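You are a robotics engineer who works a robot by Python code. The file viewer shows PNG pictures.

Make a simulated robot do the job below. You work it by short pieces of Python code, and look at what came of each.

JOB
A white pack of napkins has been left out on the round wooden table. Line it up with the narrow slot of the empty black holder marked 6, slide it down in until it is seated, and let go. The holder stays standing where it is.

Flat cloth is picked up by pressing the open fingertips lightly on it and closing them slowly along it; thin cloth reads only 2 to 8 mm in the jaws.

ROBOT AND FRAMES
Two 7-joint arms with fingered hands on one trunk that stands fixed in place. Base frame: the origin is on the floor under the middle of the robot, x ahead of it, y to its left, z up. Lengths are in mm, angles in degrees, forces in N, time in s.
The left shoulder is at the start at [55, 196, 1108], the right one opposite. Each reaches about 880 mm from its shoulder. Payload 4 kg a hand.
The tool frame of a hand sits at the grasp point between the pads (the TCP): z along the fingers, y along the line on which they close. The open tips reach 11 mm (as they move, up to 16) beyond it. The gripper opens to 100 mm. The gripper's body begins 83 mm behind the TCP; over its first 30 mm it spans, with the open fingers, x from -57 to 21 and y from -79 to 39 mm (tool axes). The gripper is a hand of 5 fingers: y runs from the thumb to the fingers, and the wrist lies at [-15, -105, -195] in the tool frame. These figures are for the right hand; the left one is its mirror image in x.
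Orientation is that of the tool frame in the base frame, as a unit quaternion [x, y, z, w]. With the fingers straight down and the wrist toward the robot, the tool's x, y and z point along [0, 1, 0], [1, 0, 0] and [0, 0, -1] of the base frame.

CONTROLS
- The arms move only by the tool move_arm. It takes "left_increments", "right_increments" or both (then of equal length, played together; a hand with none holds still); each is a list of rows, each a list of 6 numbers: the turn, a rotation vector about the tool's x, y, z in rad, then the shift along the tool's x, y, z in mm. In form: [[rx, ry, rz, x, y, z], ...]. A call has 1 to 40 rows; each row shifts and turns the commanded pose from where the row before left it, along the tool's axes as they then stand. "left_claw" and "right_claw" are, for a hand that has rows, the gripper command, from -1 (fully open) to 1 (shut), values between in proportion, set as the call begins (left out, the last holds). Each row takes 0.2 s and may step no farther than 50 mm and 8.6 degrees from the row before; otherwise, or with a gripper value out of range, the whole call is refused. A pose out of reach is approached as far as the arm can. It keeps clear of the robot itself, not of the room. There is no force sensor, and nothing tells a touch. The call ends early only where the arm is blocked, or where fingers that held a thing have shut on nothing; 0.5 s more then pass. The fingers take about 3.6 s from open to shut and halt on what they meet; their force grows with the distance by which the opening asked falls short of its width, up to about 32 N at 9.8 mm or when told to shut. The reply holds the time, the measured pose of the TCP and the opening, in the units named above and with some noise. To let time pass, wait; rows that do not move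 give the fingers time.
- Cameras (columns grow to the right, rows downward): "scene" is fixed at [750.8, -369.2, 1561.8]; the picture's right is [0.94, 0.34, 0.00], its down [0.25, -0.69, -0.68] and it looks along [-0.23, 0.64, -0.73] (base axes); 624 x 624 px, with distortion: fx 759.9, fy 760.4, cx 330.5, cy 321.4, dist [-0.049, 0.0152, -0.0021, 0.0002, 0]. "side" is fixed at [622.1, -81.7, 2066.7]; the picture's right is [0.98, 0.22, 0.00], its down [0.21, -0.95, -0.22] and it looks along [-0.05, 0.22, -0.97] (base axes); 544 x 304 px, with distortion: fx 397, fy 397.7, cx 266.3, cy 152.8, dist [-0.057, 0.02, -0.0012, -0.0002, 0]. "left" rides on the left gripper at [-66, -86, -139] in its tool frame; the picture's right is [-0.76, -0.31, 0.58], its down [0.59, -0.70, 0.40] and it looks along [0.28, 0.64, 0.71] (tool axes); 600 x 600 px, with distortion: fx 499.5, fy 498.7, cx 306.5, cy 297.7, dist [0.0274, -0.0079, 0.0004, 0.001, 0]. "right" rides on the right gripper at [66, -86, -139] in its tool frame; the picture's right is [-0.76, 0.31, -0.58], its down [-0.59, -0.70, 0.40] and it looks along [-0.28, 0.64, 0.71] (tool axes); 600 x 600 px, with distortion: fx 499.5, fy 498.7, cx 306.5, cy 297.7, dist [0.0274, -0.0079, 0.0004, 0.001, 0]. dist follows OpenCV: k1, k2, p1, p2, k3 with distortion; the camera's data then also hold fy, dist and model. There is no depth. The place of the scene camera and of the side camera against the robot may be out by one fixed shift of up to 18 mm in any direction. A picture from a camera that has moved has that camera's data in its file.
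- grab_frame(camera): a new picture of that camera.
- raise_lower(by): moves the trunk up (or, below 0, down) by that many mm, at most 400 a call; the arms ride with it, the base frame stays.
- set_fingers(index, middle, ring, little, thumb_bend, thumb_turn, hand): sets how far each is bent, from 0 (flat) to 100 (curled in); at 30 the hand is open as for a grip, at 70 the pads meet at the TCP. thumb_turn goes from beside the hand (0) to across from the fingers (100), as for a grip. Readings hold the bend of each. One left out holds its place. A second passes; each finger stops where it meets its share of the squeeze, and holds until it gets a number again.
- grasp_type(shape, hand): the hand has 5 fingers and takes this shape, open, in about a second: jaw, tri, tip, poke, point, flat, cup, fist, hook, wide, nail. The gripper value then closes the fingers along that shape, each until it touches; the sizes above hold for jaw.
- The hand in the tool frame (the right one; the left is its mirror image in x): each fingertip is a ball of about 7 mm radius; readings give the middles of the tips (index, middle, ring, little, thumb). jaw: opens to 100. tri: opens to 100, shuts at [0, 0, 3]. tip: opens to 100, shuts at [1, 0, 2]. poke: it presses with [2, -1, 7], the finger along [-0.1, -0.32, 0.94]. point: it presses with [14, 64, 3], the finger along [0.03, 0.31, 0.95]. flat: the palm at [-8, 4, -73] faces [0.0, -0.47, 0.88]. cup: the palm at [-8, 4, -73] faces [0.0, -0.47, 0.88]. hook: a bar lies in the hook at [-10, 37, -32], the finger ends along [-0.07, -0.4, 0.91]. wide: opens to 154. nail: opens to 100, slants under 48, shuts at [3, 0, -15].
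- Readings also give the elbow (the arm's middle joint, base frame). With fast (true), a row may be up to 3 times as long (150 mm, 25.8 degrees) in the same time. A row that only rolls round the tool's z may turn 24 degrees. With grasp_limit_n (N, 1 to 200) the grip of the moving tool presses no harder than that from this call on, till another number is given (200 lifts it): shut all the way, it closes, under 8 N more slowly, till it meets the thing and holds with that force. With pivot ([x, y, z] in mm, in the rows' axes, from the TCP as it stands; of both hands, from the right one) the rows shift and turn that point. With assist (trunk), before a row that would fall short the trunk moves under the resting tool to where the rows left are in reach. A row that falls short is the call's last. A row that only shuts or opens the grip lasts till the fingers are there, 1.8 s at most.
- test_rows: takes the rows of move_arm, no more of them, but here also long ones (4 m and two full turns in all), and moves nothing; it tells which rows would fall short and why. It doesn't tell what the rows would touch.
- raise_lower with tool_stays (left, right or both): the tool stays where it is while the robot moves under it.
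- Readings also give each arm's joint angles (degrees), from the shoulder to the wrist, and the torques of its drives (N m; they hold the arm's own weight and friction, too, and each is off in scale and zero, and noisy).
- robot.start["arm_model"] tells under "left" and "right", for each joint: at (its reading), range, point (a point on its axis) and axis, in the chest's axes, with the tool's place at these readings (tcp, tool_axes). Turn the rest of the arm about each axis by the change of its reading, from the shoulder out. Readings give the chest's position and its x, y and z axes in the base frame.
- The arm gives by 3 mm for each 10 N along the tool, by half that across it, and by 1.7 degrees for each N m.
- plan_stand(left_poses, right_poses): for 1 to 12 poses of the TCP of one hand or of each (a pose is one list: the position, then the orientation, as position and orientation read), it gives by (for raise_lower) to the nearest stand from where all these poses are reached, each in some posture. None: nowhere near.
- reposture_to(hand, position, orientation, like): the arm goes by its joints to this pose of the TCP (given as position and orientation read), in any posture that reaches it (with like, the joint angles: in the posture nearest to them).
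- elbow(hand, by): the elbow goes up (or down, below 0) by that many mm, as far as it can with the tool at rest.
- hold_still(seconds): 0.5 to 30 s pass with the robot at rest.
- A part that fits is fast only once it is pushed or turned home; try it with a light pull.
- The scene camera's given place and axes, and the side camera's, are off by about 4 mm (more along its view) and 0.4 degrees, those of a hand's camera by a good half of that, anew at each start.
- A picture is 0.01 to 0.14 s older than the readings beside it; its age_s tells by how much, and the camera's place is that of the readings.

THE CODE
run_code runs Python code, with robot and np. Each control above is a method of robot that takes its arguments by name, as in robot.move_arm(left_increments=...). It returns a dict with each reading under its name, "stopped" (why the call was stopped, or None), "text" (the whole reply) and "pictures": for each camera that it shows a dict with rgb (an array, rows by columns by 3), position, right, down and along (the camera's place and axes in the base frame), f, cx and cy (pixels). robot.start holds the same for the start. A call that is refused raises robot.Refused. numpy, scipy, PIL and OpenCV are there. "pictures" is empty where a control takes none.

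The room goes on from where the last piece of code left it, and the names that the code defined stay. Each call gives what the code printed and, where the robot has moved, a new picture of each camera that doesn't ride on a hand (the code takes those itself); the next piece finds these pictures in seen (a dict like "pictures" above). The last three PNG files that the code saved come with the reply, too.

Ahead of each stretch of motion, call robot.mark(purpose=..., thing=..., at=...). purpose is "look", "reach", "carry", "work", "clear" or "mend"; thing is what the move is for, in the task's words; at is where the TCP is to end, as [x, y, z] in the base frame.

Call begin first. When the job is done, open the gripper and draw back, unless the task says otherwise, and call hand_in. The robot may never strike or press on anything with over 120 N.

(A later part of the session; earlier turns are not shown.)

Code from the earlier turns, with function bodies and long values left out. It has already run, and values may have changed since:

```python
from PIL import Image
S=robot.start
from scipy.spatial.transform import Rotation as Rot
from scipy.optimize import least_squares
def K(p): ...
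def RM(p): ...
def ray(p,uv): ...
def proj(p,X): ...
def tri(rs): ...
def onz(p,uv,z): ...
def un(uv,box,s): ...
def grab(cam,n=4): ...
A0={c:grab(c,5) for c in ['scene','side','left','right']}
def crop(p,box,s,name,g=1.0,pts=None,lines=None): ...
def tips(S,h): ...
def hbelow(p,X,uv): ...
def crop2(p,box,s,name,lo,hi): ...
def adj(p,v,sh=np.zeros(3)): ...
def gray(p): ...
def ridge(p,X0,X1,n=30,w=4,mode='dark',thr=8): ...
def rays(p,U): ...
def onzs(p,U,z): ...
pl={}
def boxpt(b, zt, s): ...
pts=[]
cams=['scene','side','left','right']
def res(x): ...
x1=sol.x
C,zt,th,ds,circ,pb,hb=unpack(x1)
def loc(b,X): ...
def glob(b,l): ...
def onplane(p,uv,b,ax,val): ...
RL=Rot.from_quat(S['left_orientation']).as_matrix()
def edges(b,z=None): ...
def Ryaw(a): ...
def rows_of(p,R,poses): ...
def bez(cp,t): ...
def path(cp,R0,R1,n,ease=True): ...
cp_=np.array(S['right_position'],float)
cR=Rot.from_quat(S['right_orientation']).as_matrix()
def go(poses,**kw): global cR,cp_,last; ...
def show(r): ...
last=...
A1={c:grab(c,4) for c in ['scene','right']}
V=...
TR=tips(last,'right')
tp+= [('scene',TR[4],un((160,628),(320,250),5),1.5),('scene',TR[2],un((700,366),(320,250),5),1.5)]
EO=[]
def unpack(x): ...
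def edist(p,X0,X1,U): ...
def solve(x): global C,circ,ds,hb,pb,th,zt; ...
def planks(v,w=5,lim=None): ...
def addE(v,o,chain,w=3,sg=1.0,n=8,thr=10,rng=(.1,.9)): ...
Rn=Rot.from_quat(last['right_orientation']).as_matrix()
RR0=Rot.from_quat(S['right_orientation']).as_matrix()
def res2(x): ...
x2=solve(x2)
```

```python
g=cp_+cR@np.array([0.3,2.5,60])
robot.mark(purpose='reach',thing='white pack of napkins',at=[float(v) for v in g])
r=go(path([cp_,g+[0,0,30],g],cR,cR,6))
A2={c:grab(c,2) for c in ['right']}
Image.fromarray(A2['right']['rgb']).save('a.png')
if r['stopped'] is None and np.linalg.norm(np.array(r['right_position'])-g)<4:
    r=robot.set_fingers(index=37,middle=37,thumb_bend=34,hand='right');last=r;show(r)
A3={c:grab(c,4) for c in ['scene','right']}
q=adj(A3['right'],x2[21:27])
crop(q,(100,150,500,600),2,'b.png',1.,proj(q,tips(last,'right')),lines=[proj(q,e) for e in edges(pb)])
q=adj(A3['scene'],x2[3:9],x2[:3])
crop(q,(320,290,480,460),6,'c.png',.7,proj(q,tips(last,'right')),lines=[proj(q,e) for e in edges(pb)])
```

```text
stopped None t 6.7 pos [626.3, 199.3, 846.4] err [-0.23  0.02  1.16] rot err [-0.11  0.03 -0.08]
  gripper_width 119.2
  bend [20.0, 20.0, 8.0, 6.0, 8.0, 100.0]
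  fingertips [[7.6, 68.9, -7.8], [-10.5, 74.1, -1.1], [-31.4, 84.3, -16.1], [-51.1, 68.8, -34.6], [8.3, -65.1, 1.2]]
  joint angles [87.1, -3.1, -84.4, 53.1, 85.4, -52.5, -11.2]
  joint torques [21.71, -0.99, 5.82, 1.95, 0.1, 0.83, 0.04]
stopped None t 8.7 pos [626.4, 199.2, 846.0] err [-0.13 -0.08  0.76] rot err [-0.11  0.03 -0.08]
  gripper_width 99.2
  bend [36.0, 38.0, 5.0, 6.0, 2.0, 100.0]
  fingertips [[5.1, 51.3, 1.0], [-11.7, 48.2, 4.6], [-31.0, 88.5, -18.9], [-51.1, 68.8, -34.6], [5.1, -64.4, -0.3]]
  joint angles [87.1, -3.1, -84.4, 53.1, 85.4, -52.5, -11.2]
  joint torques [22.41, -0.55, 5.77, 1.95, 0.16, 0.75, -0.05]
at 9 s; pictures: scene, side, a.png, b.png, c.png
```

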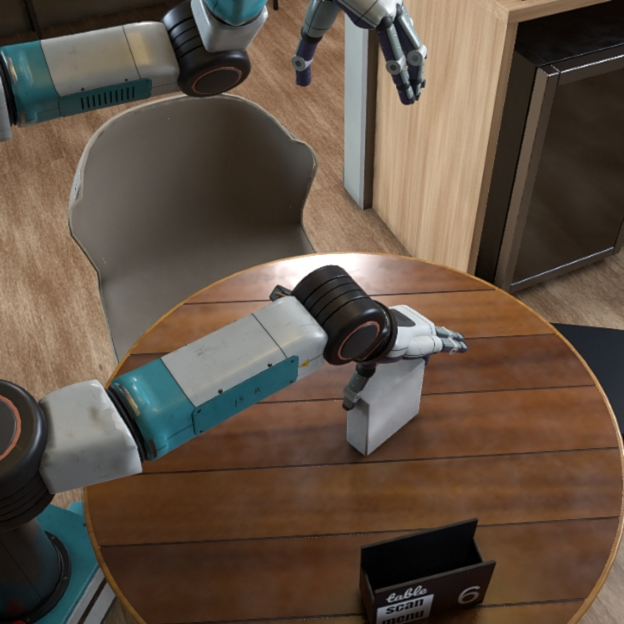

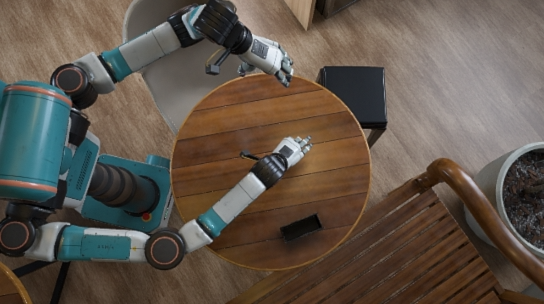

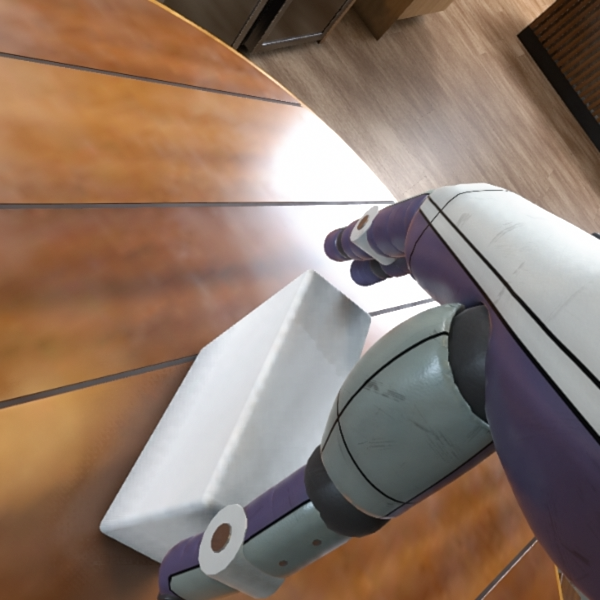

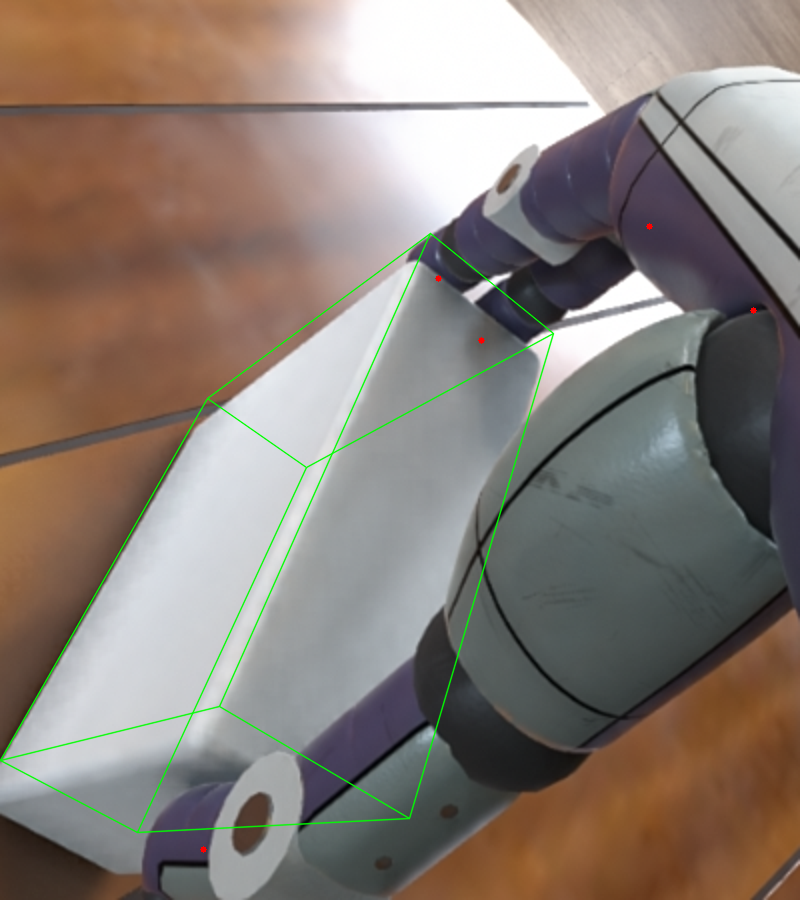

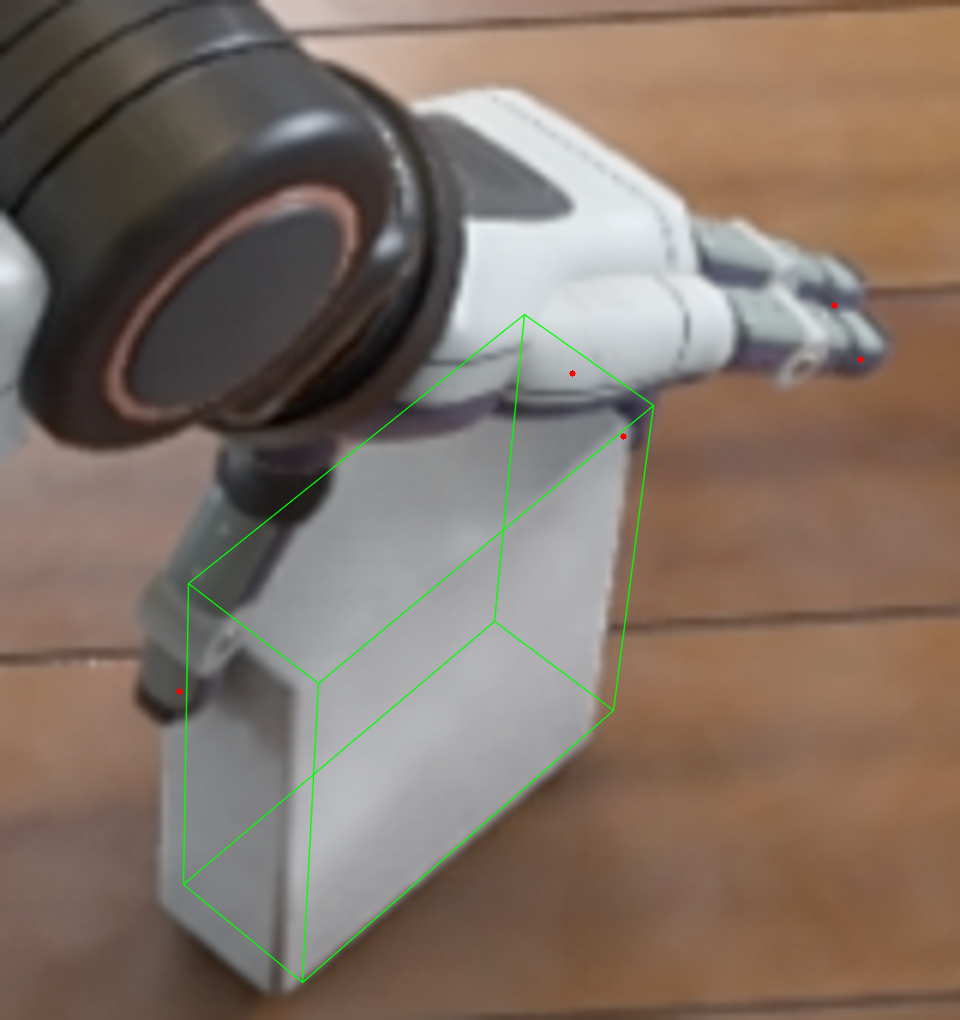

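```python
dims=pb[3:6].copy()
def ppt(pose,s):  # pose: top centre (3), rotvec of the pack frame (3)
    return pose[:3]+Rot.from_rotvec(pose[3:]).apply(np.array([s[0]*dims[0]/2,s[1]*dims[1]/2,(s[2]-1)*dims[2]]))
def pedges(pose):
    E=[];cs=[(-1,-1),(1,-1),(1,1),(-1,1)]
    for i in range(4):
        a,c=cs[i],cs[(i+1)%4]
        for h in (0,1):E.append((ppt(pose,a+(h,)),ppt(pose,c+(h,))))
        E.append((ppt(pose,a+(0,)),ppt(pose,a+(1,))))
    return E
def cal(A,x): return {c:adj(p,x[3+6*cams.index(c):9+6*cams.index(c)],x[:3] if c in('scene','side') else np.zeros(3)) for c,p in A.items()}
def fitpack(Q,pose,spec,ws=(6,3,2)):
    p0=pose.copy()
    for w in ws:
        ob=[]
        for c,s0,s1,a,b in spec:
            X0,X1=ppt(pose,s0),ppt(pose,s1)
            U=ridge(Q[c],X0+a*(X1-X0),X0+b*(X1-X0),8,w if c=='right' else min(w,3),'edge',8)
            if len(U): ob.append((c,s0,s1,np.array(U)))
        f=lambda z:np.concatenate([edist(Q[c],ppt(z,s0),ppt(z,s1),U) for c,s0,s1,U in ob]+[(z-p0)/[10,10,10,.2,.2,.2]])
        so=least_squares(f,pose,loss='soft_l1',f_scale=.5);pose=so.x
    print('rms',np.sqrt(np.mean(so.fun**2)),[round(float(np.mean(edist(Q[c],ppt(pose,s0),ppt(pose,s1),U))),1) for c,s0,s1,U in ob])
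    return pose
def report(pose,r):
    R=Rot.from_quat(r['right_orientation']).as_matrix()
    print('top',pose[:3],'yaw,pitch,roll',Rot.from_rotvec(pose[3:]).as_euler('ZYX',degrees=True),'top in tool',(pose[:3]-r['right_position'])@R,'bottom in tool',(ppt(pose,(0,0,0))-r['right_position'])@R)
spec=[('right',(-1,-1,0),(-1,1,0),.35,.9),('right',(-1,1,0),(1,1,0),.1,.9),('right',(1,1,0),(1,1,1),.1,.9),('right',(1,1,1),(1,-1,1),.15,.8),
 ('scene',(-1,-1,0),(-1,1,0),.1,.9),('scene',(-1,1,0),(-1,1,1),.1,.5),('scene',(1,-1,1),(1,-1,0),.3,.9),('scene',(1,-1,0),(-1,-1,0),.1,.9)]
pose0=np.r_[boxpt(pb,zt,(0,0,1))-cR[:,1]*7,0,0,np.radians(pb[2])]
Q=cal(A3,x2);pose3=fitpack(Q,pose0,spec);report(pose3,last)
crop(Q['right'],(60,150,500,600),2,'b.png',1.,proj(Q['right'],tips(last,'right')),lines=[proj(Q['right'],e) for e in pedges(pose3)])
```

```text
rms 0.3150988042791659 [-0.1, -0.0, 0.0, 0.2, 0.6, 0.4, 0.0, 0.3]
top [623.78 192.09 857.35] yaw,pitch,roll [63.84  1.42 -0.82] top in tool [ -0.67  -7.52 -11.37] bottom in tool [ -2.15 -10.29  91.21]
at 9 s; pictures: b.png
```

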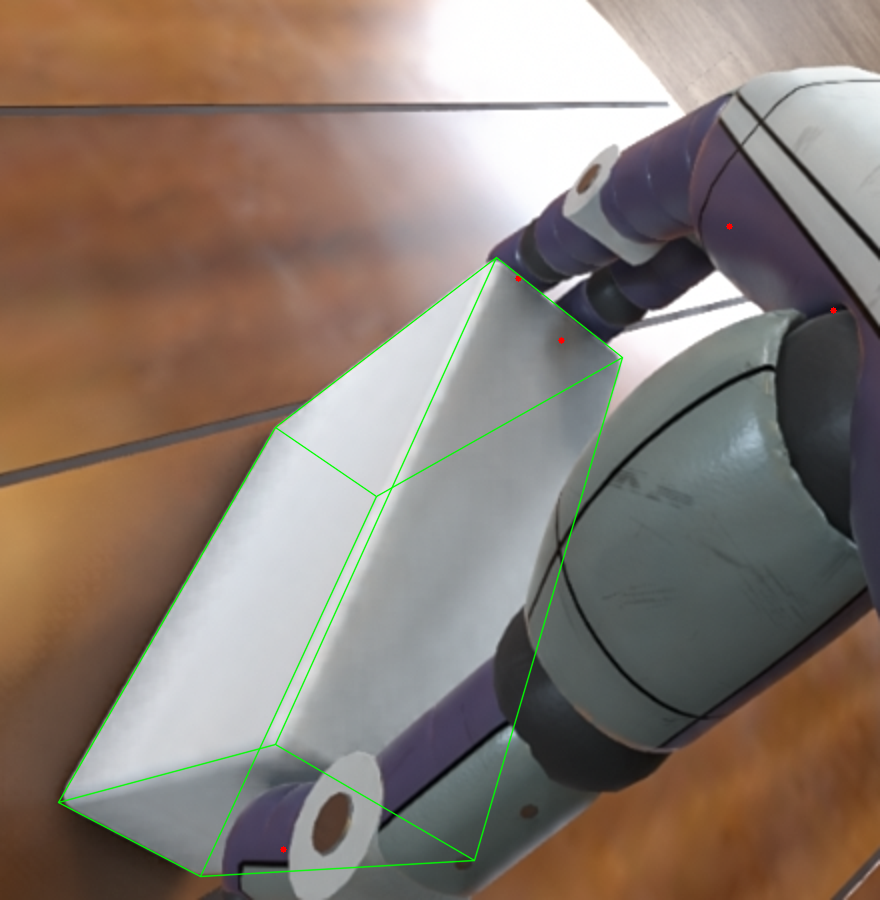

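```python
r=robot.set_fingers(index=44,middle=45,thumb_bend=40,hand='right');last=r;show(r)
A4={c:grab(c,3) for c in ['scene','right']}
Q=cal(A4,x2);pose4=fitpack(Q,pose3,spec);report(pose4,last)
crop(Q['right'],(60,150,500,600),2,'b.png',1.,proj(Q['right'],tips(last,'right')),lines=[proj(Q['right'],e) for e in pedges(pose4)])
```

```text
stopped None t 9.6 pos [626.8, 199.8, 847.2] err [0.27 0.52 1.96] rot err [ 0.    0.   -0.08]
  gripper_width 99.7
  bend [38.0, 39.0, 5.0, 6.0, 1.0, 100.0]
  fingertips [[6.1, 47.7, 1.6], [-11.1, 44.4, 5.1], [-31.0, 88.5, -18.9], [-51.1, 68.8, -34.6], [4.5, -66.2, 0.0]]
  joint angles [87.1, -3.1, -84.3, 52.9, 85.4, -52.6, -11.3]
  joint torques [22.89, -1.6, 5.82, 1.58, 0.13, 0.72, 0.02]
rms 0.4656808613218338 [0.0, 0.3, 0.2, 0.6, 0.2, 0.1, 0.6]
top [623.46 186.36 858.86] yaw,pitch,roll [64.62 -0.6  -1.24] top in tool [ -2.75 -13.57 -11.66] bottom in tool [ -4.97 -12.5   90.94]
at 10 s; pictures: scene, side, b.png
```

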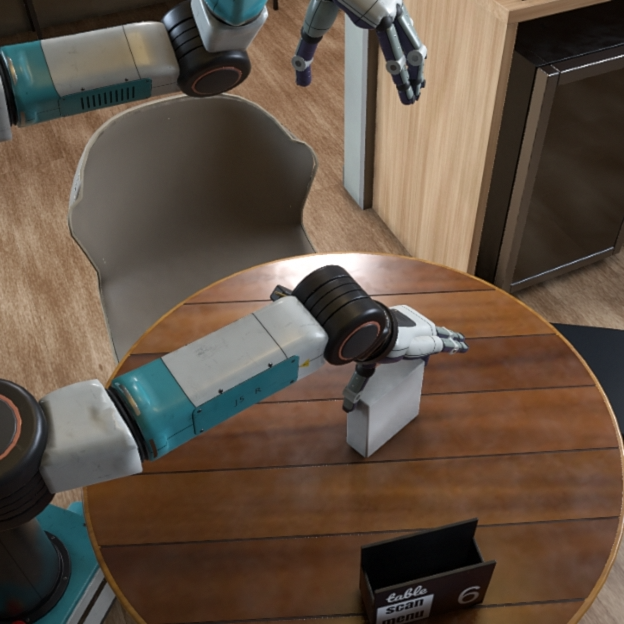

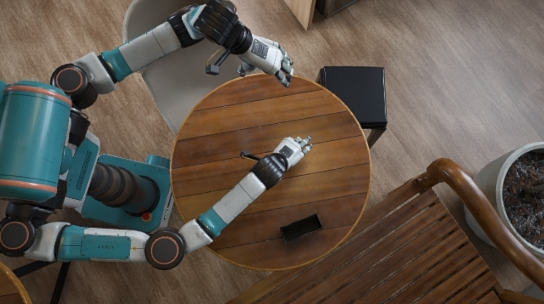

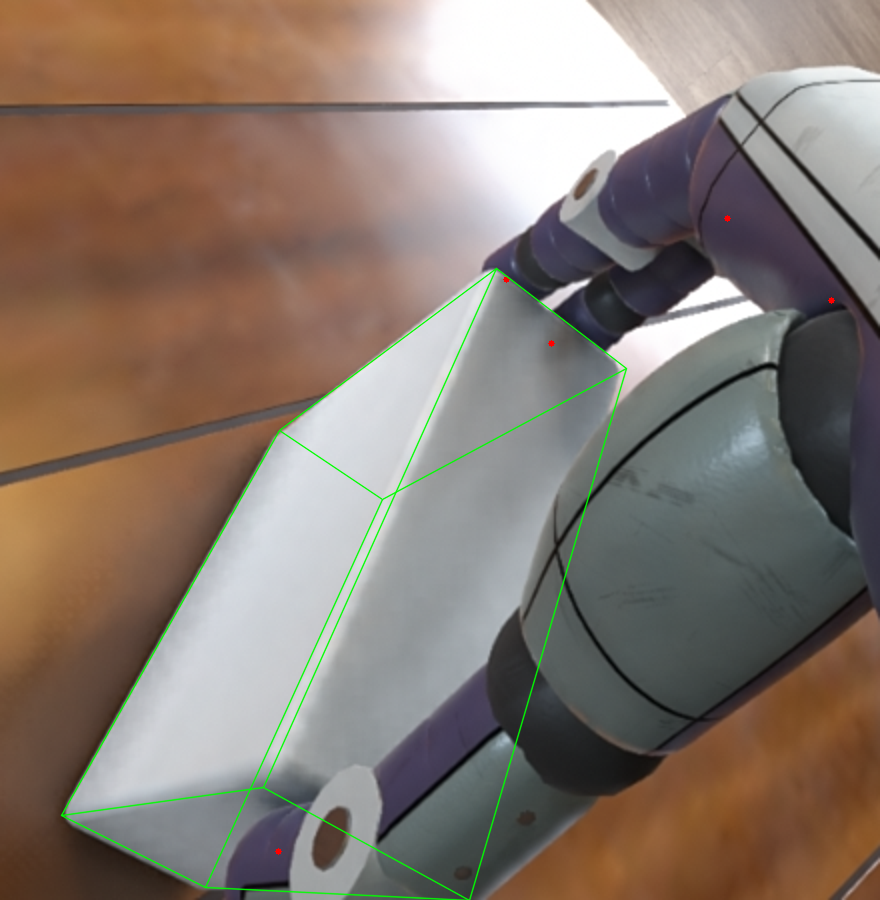

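```python
def handpose(p):  # TCP pose from the (averaged) hand camera data
    return p['position']-RM(p)@Mct.T@tct, RM(p)@Mct.T
Mct=Rn.T@RM(A1['right']);tct=Rn.T@(A1['right']['position']-np.array([625.0,196.9,907.1]))
def inhand(pose,A):
    p,R=handpose(A['right']);return R.T@(pose[:3]-p),R.T@Rot.from_rotvec(pose[3:]).as_matrix()
def target(ih,zb,e=0,l=0):  # TCP pose that puts the pack upright over the slot with its bottom zb over the table
    Rp=Rot.from_euler('z',hb[2],degrees=True).as_matrix();R=Rp@ih[1].T
    return glob(hb,[e,l,zb+dims[2]])-R@ih[0],R
ih=inhand(pose4,A4)
robot.mark(purpose='carry',thing='white pack of napkins',at=[float(v) for v in target(ih,3.5)[0]])
up=cp_+[0,0,50]
r=go(path([cp_,cp_+[0,0,15],up],cR,cR,5))
A5={c:grab(c,3) for c in ['scene','right']}
def predict(ih,A):
    p,R=handpose(A['right']);return np.r_[p+R@ih[0],Rot.from_matrix(R@ih[1]).as_rotvec()]
Q=cal(A5,x2);pose5=fitpack(Q,predict(ih,A5),spec);report(pose5,last)
crop(Q['right'],(60,150,500,600),2,'b.png',1.,proj(Q['right'],tips(last,'right')),lines=[proj(Q['right'],e) for e in pedges(pose5)])
crop(Q['scene'],(320,270,480,450),6,'c.png',.7,proj(Q['scene'],tips(last,'right')),lines=[proj(Q['scene'],e) for e in pedges(pose5)])
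```

```text
stopped None t 11.1 pos [627.2, 200.0, 896.2] err [0.67 0.72 0.96] rot err [ 0.    0.   -0.08]
  gripper_width 99.2
  bend [38.0, 39.0, 5.0, 6.0, 1.0, 100.0]
  fingertips [[6.1, 47.7, 1.6], [-11.1, 44.4, 5.1], [-31.0, 88.5, -18.9], [-51.1, 68.8, -34.6], [4.5, -66.2, 0.0]]
  joint angles [91.9, -2.5, -83.8, 54.6, 88.1, -55.8, -9.5]
  joint torques [22.39, 0.09, 6.46, 1.59, 0.13, 0.75, 0.03]
rms 0.5668166821703265 [0.0, 0.1, -0.0, 0.2, 0.7, -0.3, 1.3]
top [622.97 187.17 907.34] yaw,pitch,roll [64.09  1.08 -1.1 ] top in tool [ -1.68 -13.4  -11.14] bottom in tool [ -3.64 -15.35  91.44]
at 11 s; pictures: scene, side, b.png, c.png
```

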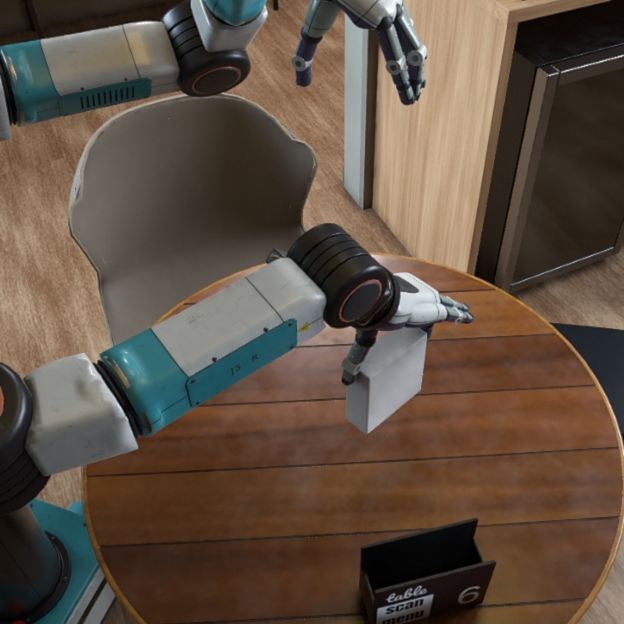

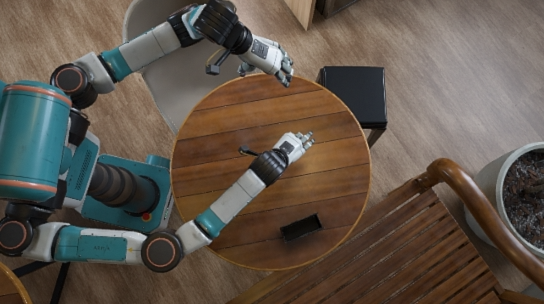

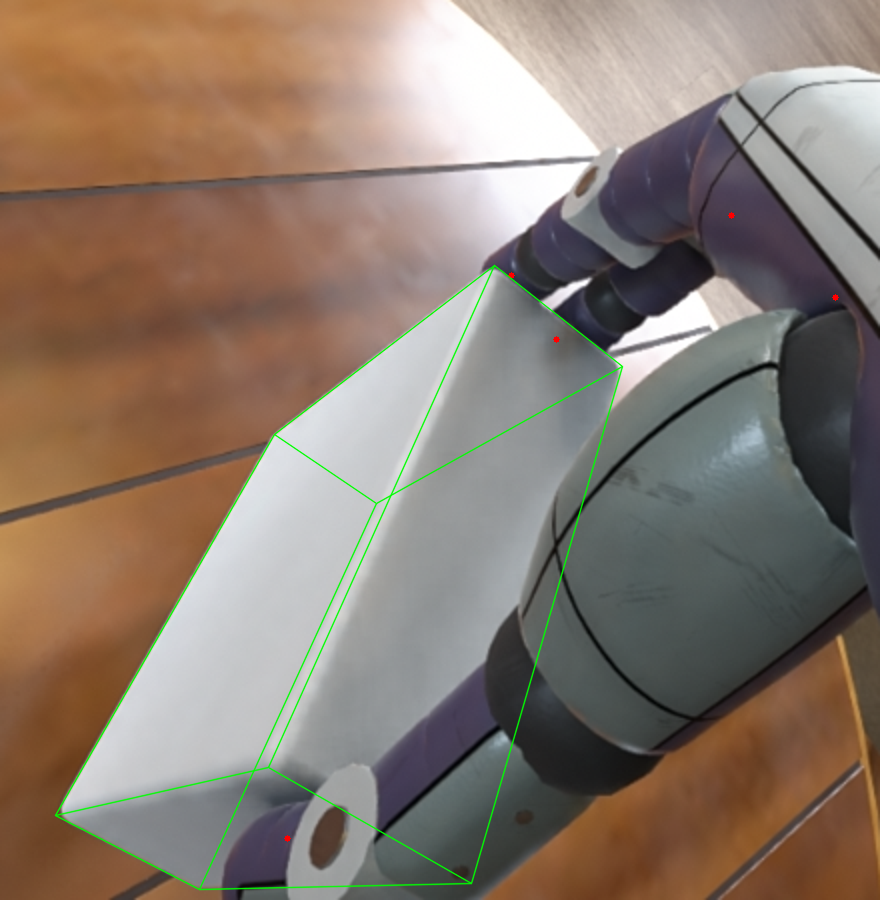

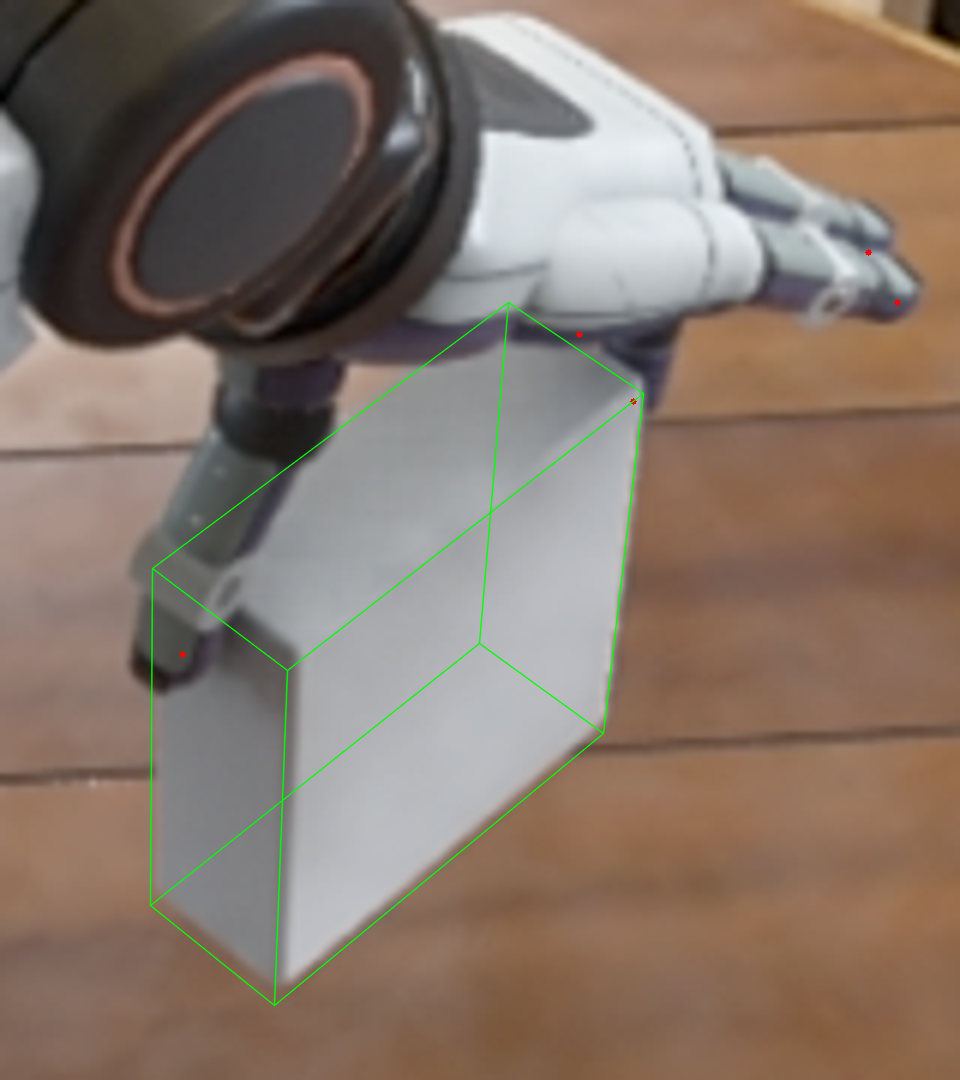

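```python
def fitpack2(Q,pose,spec,corners=(),ws=(3,2,2)):
    z=np.r_[pose,np.zeros(6)];p0=pose.copy()
    def cam(z): return {'scene':Q['scene'],'right':adj(Q['right'],z[6:])}
    ob=[]
    def f(z):
        q=cam(z)
        return np.concatenate([edist(q[c],ppt(z[:6],s0),ppt(z[:6],s1),U) for c,s0,s1,U in ob]+[(proj(q[c],ppt(z[:6],s))[0]-u)/sg for c,s,u,sg in corners]+[(z[:6]-p0)/[10,10,10,.2,.2,.2],z[6:]/[.15,.15,.15,1,1,1]*.5])
    if corners: z=least_squares(f,z).x
    for w in ws:
        ob.clear();q=cam(z)
        for c,s0,s1,a,b in spec:
            X0,X1=ppt(z[:6],s0),ppt(z[:6],s1)
            qq=dict(q[c]);qq['rgb']=q[c]['rgb'][:,:,[2,2,2]]
            U=ridge(qq,X0+a*(X1-X0),X0+b*(X1-X0),8,w,'edge',8)
            if len(U): ob.append((c,s0,s1,np.array(U)))
        so=least_squares(f,z,loss='soft_l1',f_scale=.5);z=so.x
    q=cam(z)
    print('rms',np.sqrt(np.mean(so.fun**2)),'cam',z[6:],[round(float(np.mean(edist(q[c],ppt(z[:6],s0),ppt(z[:6],s1),U))),1) for c,s0,s1,U in ob])
    return z[:6],q,z[6:]
cor=[('scene',s,un(u,(320,270),6),1) for s,u in [((-1,-1,1),(300,655)),((-1,-1,0),(282,992)),((-1,1,0),(160,895)),((1,-1,0),(600,722)),((1,-1,1),(645,380))]]
cor+=[('right',s,un(u,(60,150),2),3) for s,u in [((1,1,1),(494,267)),((1,1,0),(273,434)),((-1,1,0),(57,813)),((-1,1,1),(275,758))]]
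pose5,q,dv=fitpack2(Q,pose5,spec,cor);report(pose5,last)
crop(q['right'],(60,150,500,600),2,'b.png',1.,lines=[proj(q['right'],e) for e in pedges(pose5)])
crop(q['scene'],(320,270,480,450),6,'c.png',.7,lines=[proj(q['scene'],e) for e in pedges(pose5)])
ih=inhand(pose5,{'right':adj(A5['right'],dv)});print(ih[0],handpose(A5['right'])[0])
hp,hR=target(ih,hb[5]+22);print(hp)
p2=path([cp_,cp_+[0,0,85],hp+[-10,20,45],hp],cR,hR,13)
for p,R in p2:
    ps=np.r_[p+R@ih[0],Rot.from_matrix(R@ih[1]).as_rotvec()]
    B=np.array([loc(hb,ppt(ps,(a,b,0))) for a in(-1,1) for b in (-1,1)]);print(p,B[:,1].min(),B[:,2].min())
rw=rows_of(cp_,cR,p2);print(np.linalg.norm(np.array(rw)[:,3:],axis=1))
```

```text
rms 0.2757157107525894 cam [ 0.35 -0.   -0.05 -0.02 -1.87 -0.02] [-0.0, 0.0, -0.0, 0.1, 0.2, -0.1, 0.0, 0.0]
top [623.25 190.73 907.61] yaw,pitch,roll [64.37  1.45 -0.92] top in tool [ -0.41 -10.07 -11.41] bottom in tool [ -2.04 -12.68  91.16]
[ -2.1   -9.01 -10.22] [625.78 197.15 896.41]
[734.92  -2.9  968.71]
[626.88 198.63 903.94] 181.7511955750129 54.66933228577125
[628.82 195.04 917.09] 179.0950275884589 67.89757145876354
[633.64 186.12 932.76] 170.91254860625654 83.66737265427469
[642.1  170.43 948.97] 155.49602196681533 100.0039837265249
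[654.19 148.02 963.9 ] 132.8306274243591 115.07835138036967
[669.   120.51 976.05] 104.6668696996633 127.37486101714921
[685.03  90.71 984.36] 74.08310917481344 135.83692657916788
[700.48  61.94 988.35] 44.7024218400508 139.97902520456728
[713.73  37.21 988.18] 19.782623558151645 139.94996651219446
[723.71  18.48 984.63] 1.416433009209154 136.5309175385919
[730.16   6.29 979.04] -9.939559813690401 131.05297232072644
[733.56  -0.24 973.13] -15.443181389062818 125.22285961547504
[734.92  -2.9  968.71] -17.279425571828675 120.85172238519147
[ 8.73 13.77 18.66 24.1  29.52 33.53 34.84 32.89 28.06 21.52 14.87  9.44
  5.34]
at 11 s; pictures: b.png, c.png
```

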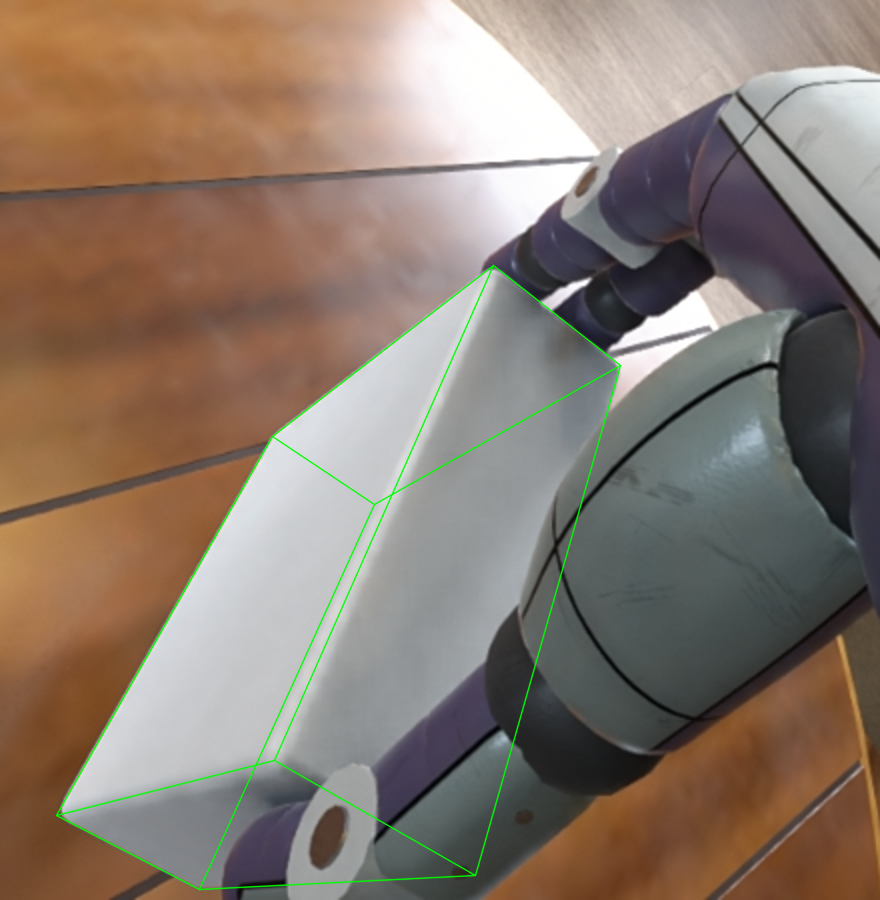

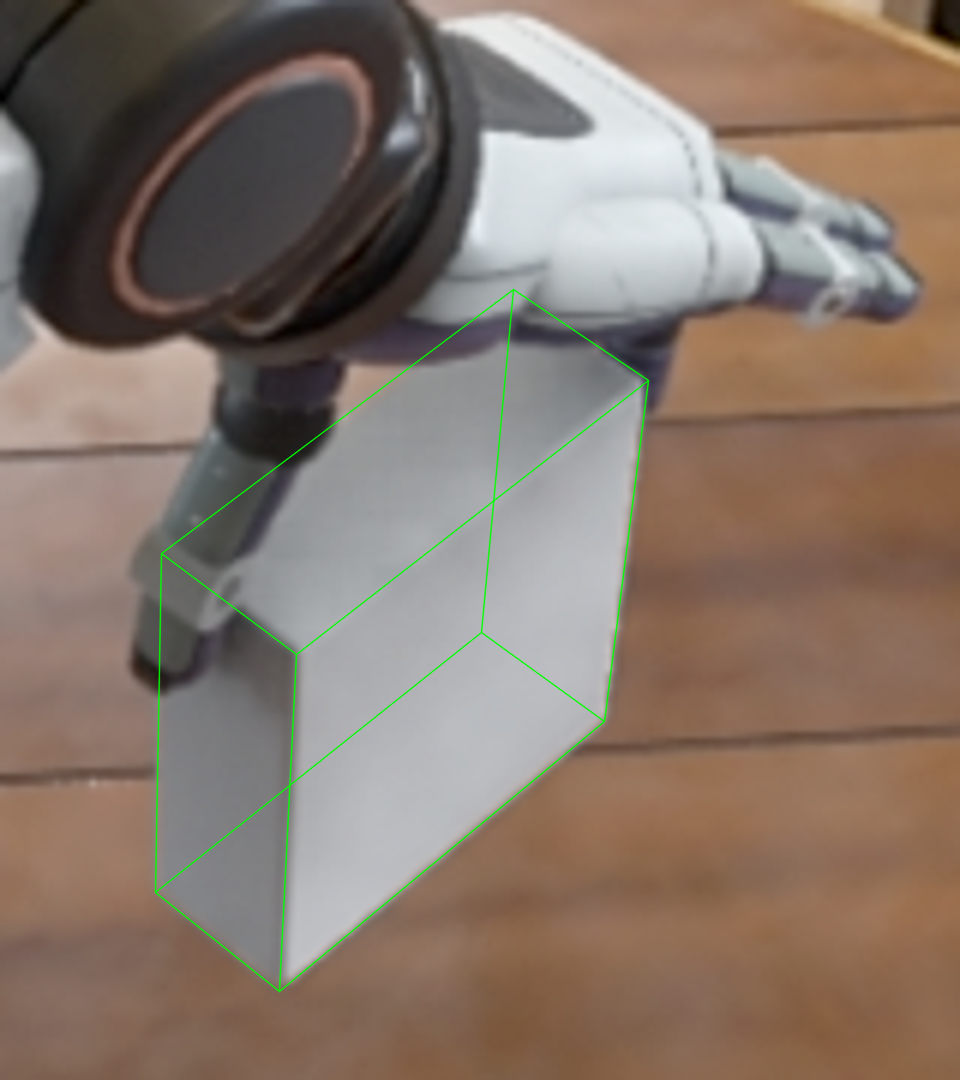

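```python
r=go(p2)
A6={c:grab(c,5) for c in ['scene','right','side']}
Q=cal(A6,x2);pose6=predict(ih,A6)
crop(Q['right'],(0,150,450,600),2,'a.png',.6)
crop(Q['right'],(0,150,450,600),2,'b.png',.6,lines=[proj(Q['right'],e) for e in pedges(pose6)+edges(hb)])
crop(Q['scene'],(340,400,520,624),5,'c.png',.7,lines=[proj(Q['scene'],e) for e in pedges(pose6)+edges(hb)])
```

```text
stopped None t 14.1 pos [734.0, -3.7, 971.2] err [-0.92 -0.8   2.49] rot err [ 0.08 -0.1   0.14]
  gripper_width 99.2
  bend [38.0, 39.0, 5.0, 6.0, 1.0, 100.0]
  fingertips [[6.1, 47.7, 1.6], [-11.1, 44.4, 5.1], [-31.0, 88.5, -18.9], [-51.1, 68.8, -34.6], [4.5, -66.2, 0.0]]
  joint angles [98.6, 15.9, -82.8, 56.2, 83.8, -58.8, 6.7]
  joint torques [23.58, 0.51, 5.98, 1.28, -0.12, 0.9, 0.0]
at 14 s; pictures: scene, side, a.png, b.png, c.png
```

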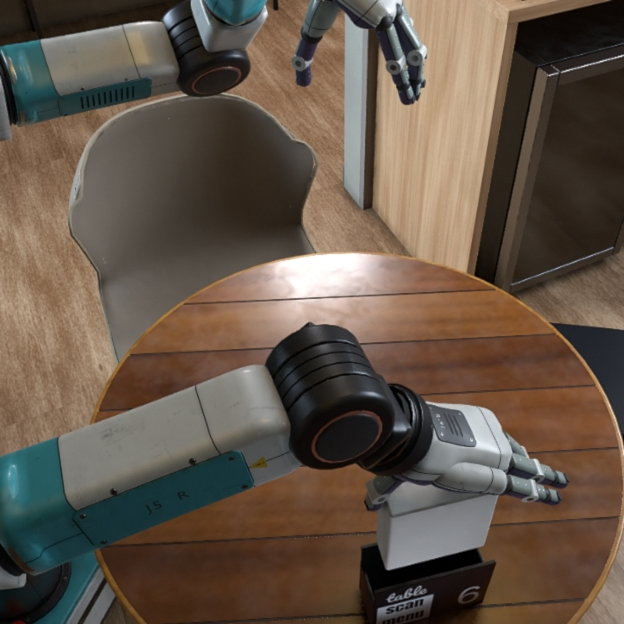

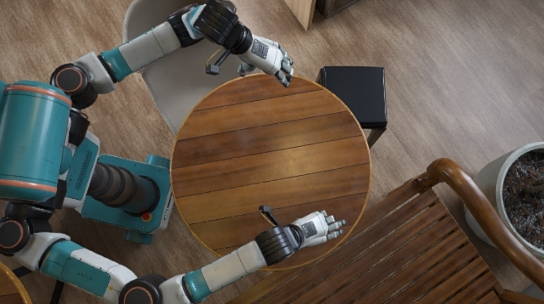

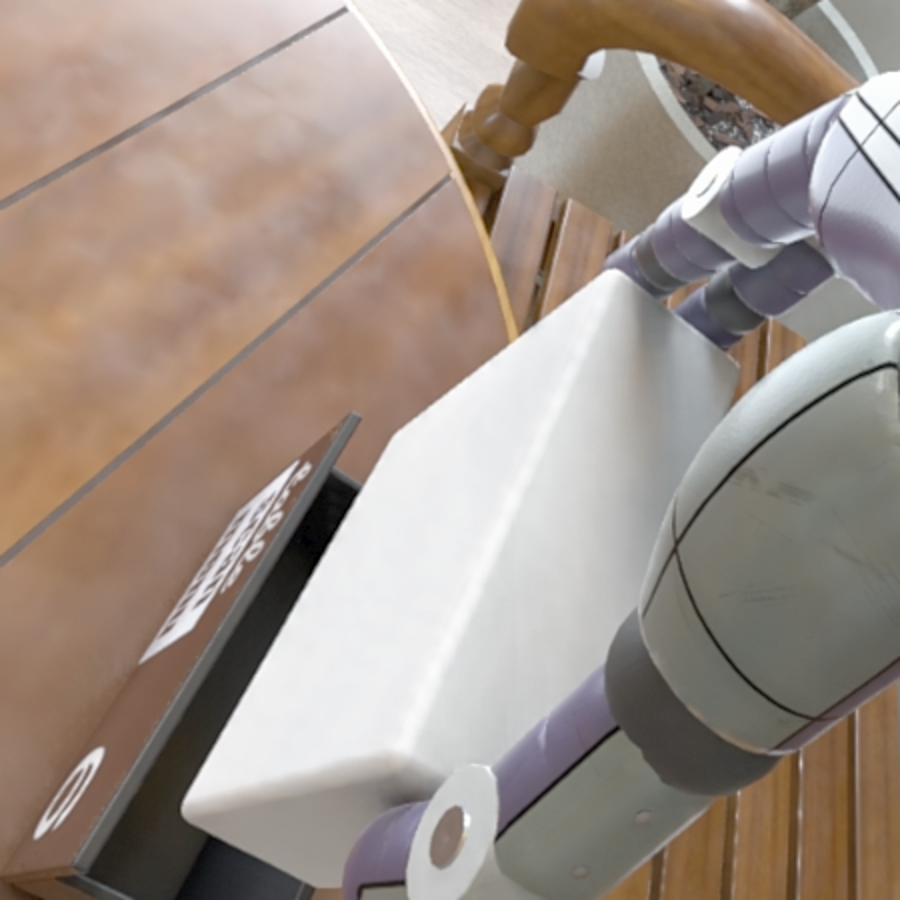

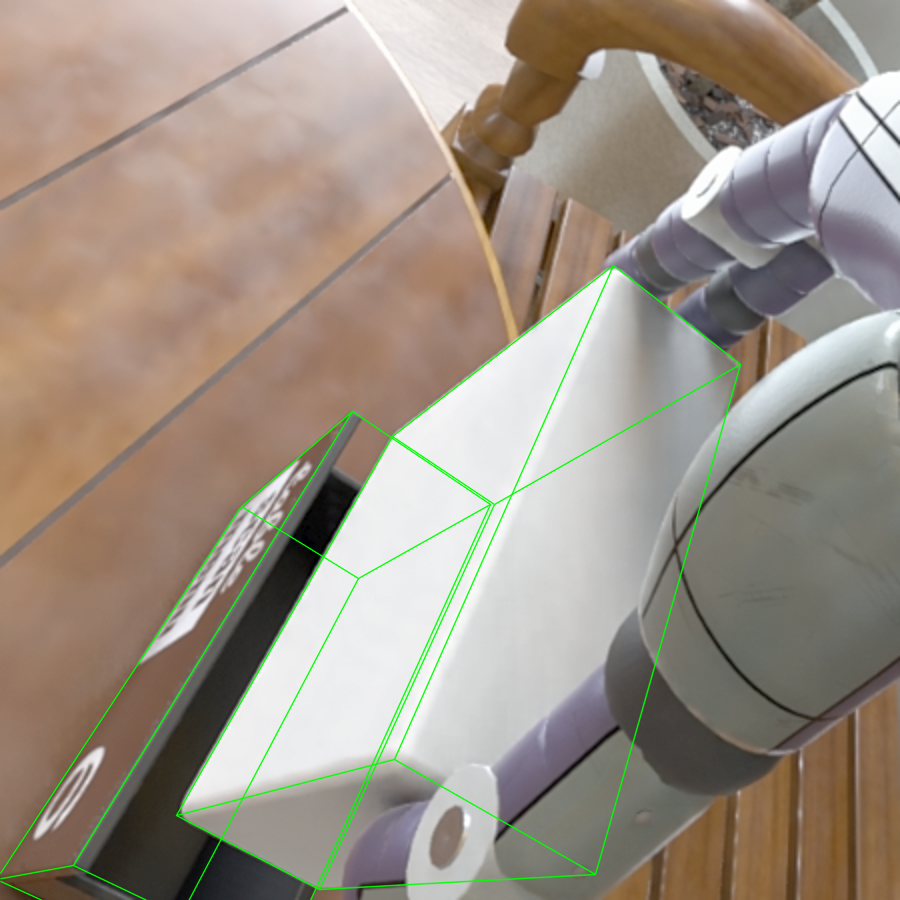

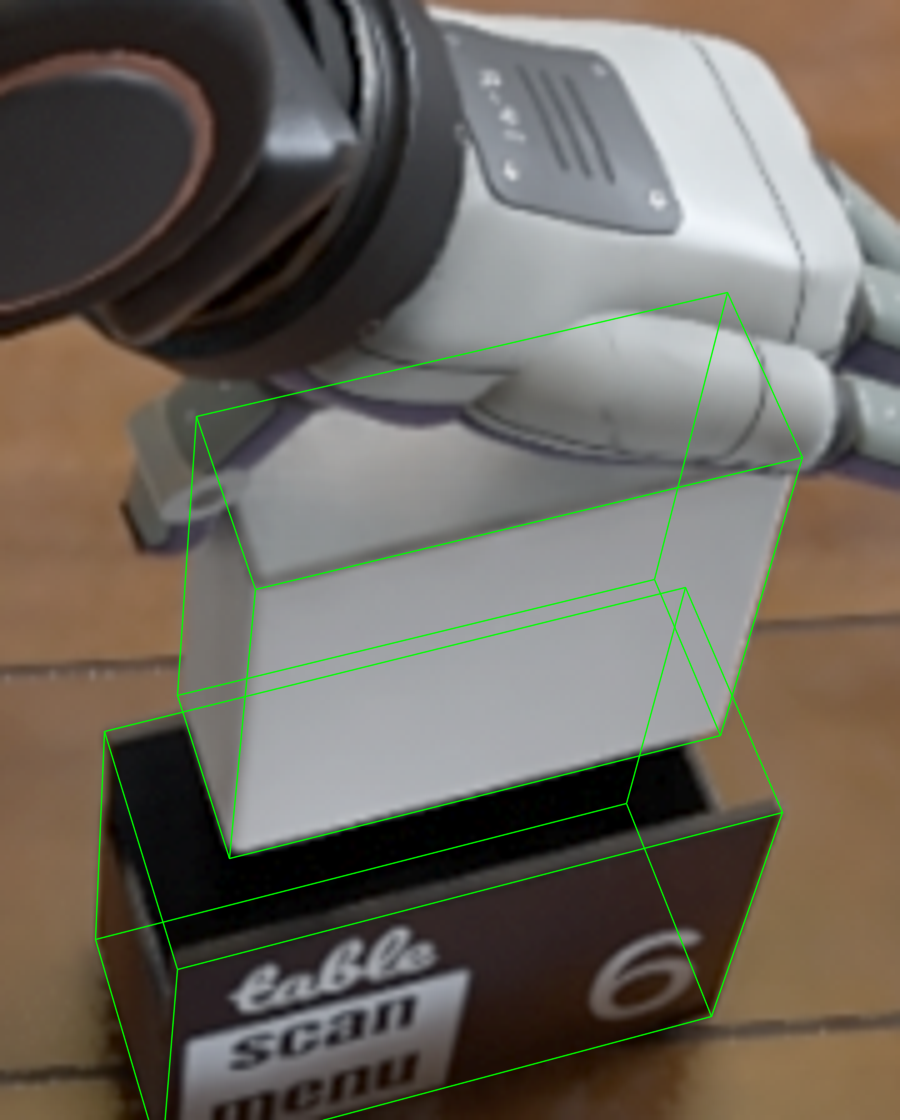

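```python
def fitboth(Q,pose,spec,hspec,hcor,ws=(3,2,2)):
    z=np.r_[pose,np.zeros(6),hb];z0=z.copy()
    def cam(z): return {'scene':Q['scene'],'right':adj(Q['right'],z[6:12]),'s0':C['scene'],'side':C['side']}
    pt=lambda z,o,s: ppt(z[:6],s) if o=='p' else boxpt(z[12:],zt,s)
    ob=[]
    hc=list(hcor)+[('s0' if c=='scene' else c,s,u,sg*2) for c,o,s,u,sg in pts if o=='h']
    def f(z):
        q=cam(z)
        return np.concatenate([edist(q[c],pt(z,o,s0),pt(z,o,s1),U) for c,o,s0,s1,U in ob]+[(proj(q[c],pt(z,'h',s))[0]-u)/sg for c,s,u,sg in hc]+[(z-z0)/[10,10,10,.2,.2,.2,.3,.3,.3,2,2,2,4,4,2,2,2,4]])
    for w in ws:
        ob.clear();q=cam(z)
        for o,sp in (('p',spec),('h',hspec)):
            for c,s0,s1,a,b in sp:
                X0,X1=pt(z,o,s0),pt(z,o,s1)
                qq=dict(q[c])
                if o=='p': qq['rgb']=q[c]['rgb'][:,:,[2,2,2]]
                else:
                    im=q[c]['rgb'].astype(float);qq['rgb']=np.repeat((im[:,:,0]-im[:,:,2])[:,:,None],3,2)
                U=ridge(qq,X0+a*(X1-X0),X0+b*(X1-X0),8,w,'edge',4)
                if len(U): ob.append((c,o,s0,s1,np.array(U)))
        so=least_squares(f,z,loss='soft_l1',f_scale=.5);z=so.x
    q=cam(z)
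    print('rms',np.sqrt(np.mean(so.fun**2)),'cam',z[6:12],'hb',z[12:],[round(float(np.mean(edist(q[c],pt(z,o,s0),pt(z,o,s1),U))),1) for c,o,s0,s1,U in ob])
    for h in (0,1): print([loc(z[12:],ppt(z[:6],(a,b,h))) for a in(-1,1) for b in (-1,1)])
    return z,q
spec6=[s for s in spec if s[0]=='right']+[('scene',(-1,-1,0),(-1,1,0),.1,.7),('scene',(-1,1,0),(-1,1,1),.15,.5),('scene',(1,-1,1),(1,-1,0),.2,.9),('scene',(1,-1,0),(-1,-1,0),.15,.9)]
hspec=[('right',(-1,1,1),(1,1,1),.05,.65),('s0',(-1,1,1),(1,1,1),.05,.95)]
hcor=[('right',s,un(u,(0,150),2),1.5) for s,u in [((1,1,1),(352,411)),((-1,1,1),(72,868)),((-1,1,0),(0,878))]]
z6,q=fitboth(Q,pose6,spec6,hspec,hcor);report(z6[:6],last)
print(handpose(A6['right'])[0]-cp_)
crop(q['right'],(0,330,260,600),4,'b.png',.6,lines=[proj(q['right'],e) for e in pedges(z6[:6])+edges(z6[12:])])
print([loc(z6[12:],t) for t in tips(last,'right')])
```

```text
rms 0.28698537896171916 cam [-0.02 -0.14 -0.03  0.14 -0.63  0.59] hb [728.54  -9.36  34.27 123.84  51.17  97.68] [-0.0, -0.0, 0.0, 0.1, 0.0, 0.2, 0.1, 0.0, -0.1, -0.1]
[array([-50.11, -17.51, 123.89]), array([-50.03,  17.05, 123.73]), array([ 48.13, -17.74, 124.49]), array([ 48.21,  16.82, 124.33])]
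[array([-50.74, -17.03, 226.51]), array([-50.65,  17.52, 226.35]), array([ 47.5 , -17.26, 227.11]), array([ 47.58,  17.3 , 226.95])]
top [727.17 -10.14 981.85] yaw,pitch,roll [34.13 -0.35 -0.27] top in tool [ -1.27  -8.95 -10.96] bottom in tool [ -3.19 -11.51  91.62]
[-0.84 -0.6   3.14]
[array([ 55.39,   7.96, 216.04]), array([ 52.29,  -9.2 , 212.2 ]), array([ 95.74, -29.22, 237.28]), array([ 75.67, -49.64, 252.07]), array([-58.5 ,   5.78, 214.09])]
at 14 s; pictures: b.png
```

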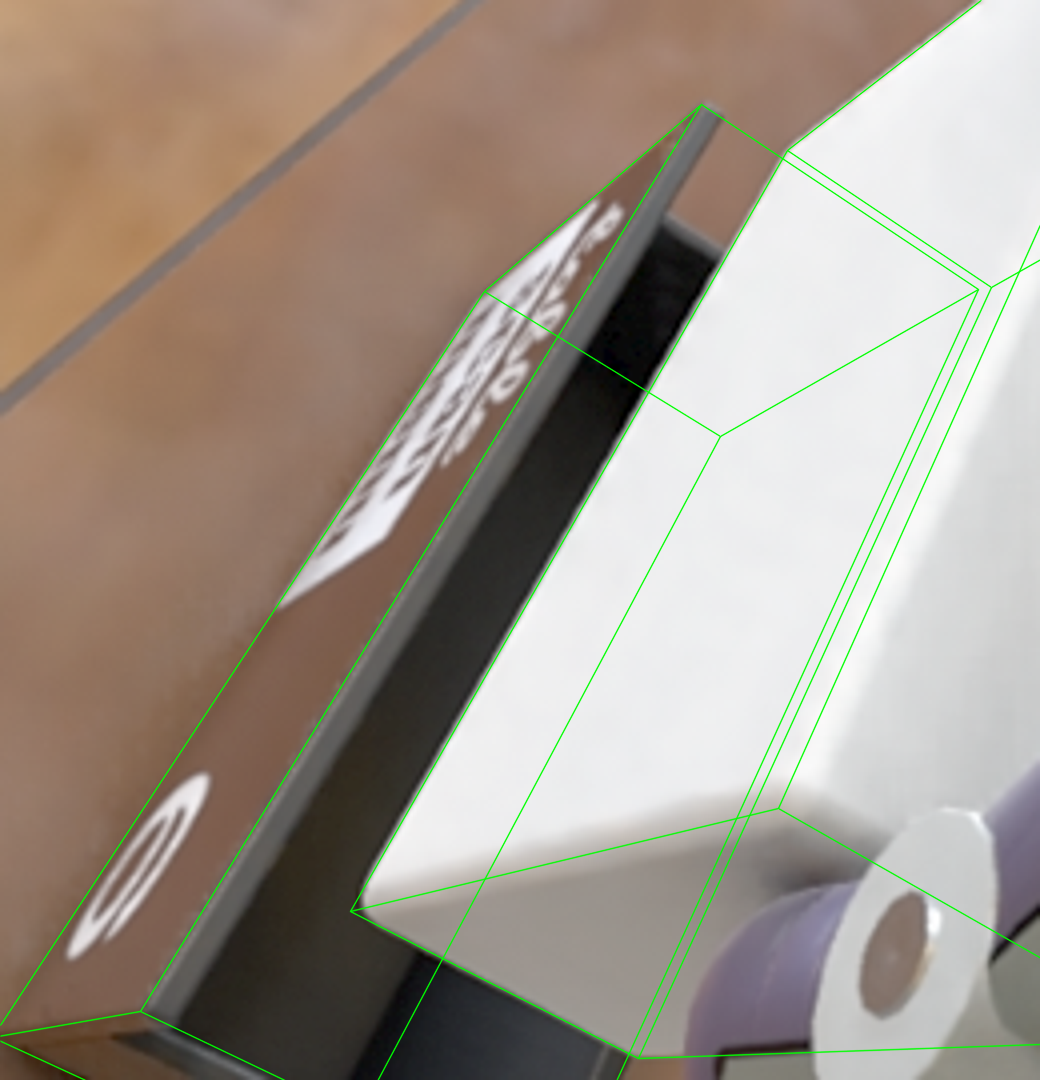

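```python
hb=z6[12:].copy()
for u in [(413,953),(353,1075)]: print(onplane(q['right'],un(u,(0,330),4),hb,1,-22.1))
for u in [(590,388),(628,415)]: print(onplane(q['right'],un(u,(0,330),4),hb,0,58.4))
for u in [(723,115),(172,1027),(450,560)]: print(onplane(q['right'],un(u,(0,330),4),hb,2,hb[5]))
crop2(A6['right'],(0,330,260,600),4,'a.png',0,40)
```

```text
[-31.   -22.1   -4.12]
[-48.37 -22.1   -0.77]
[58.4  -0.61 -3.73]
[58.4  -9.57 -5.22]
[62.4  21.97 97.68]
[-62.    21.85  97.68]
[-9.16 22.36 97.68]
at 14 s; pictures: a.png
```

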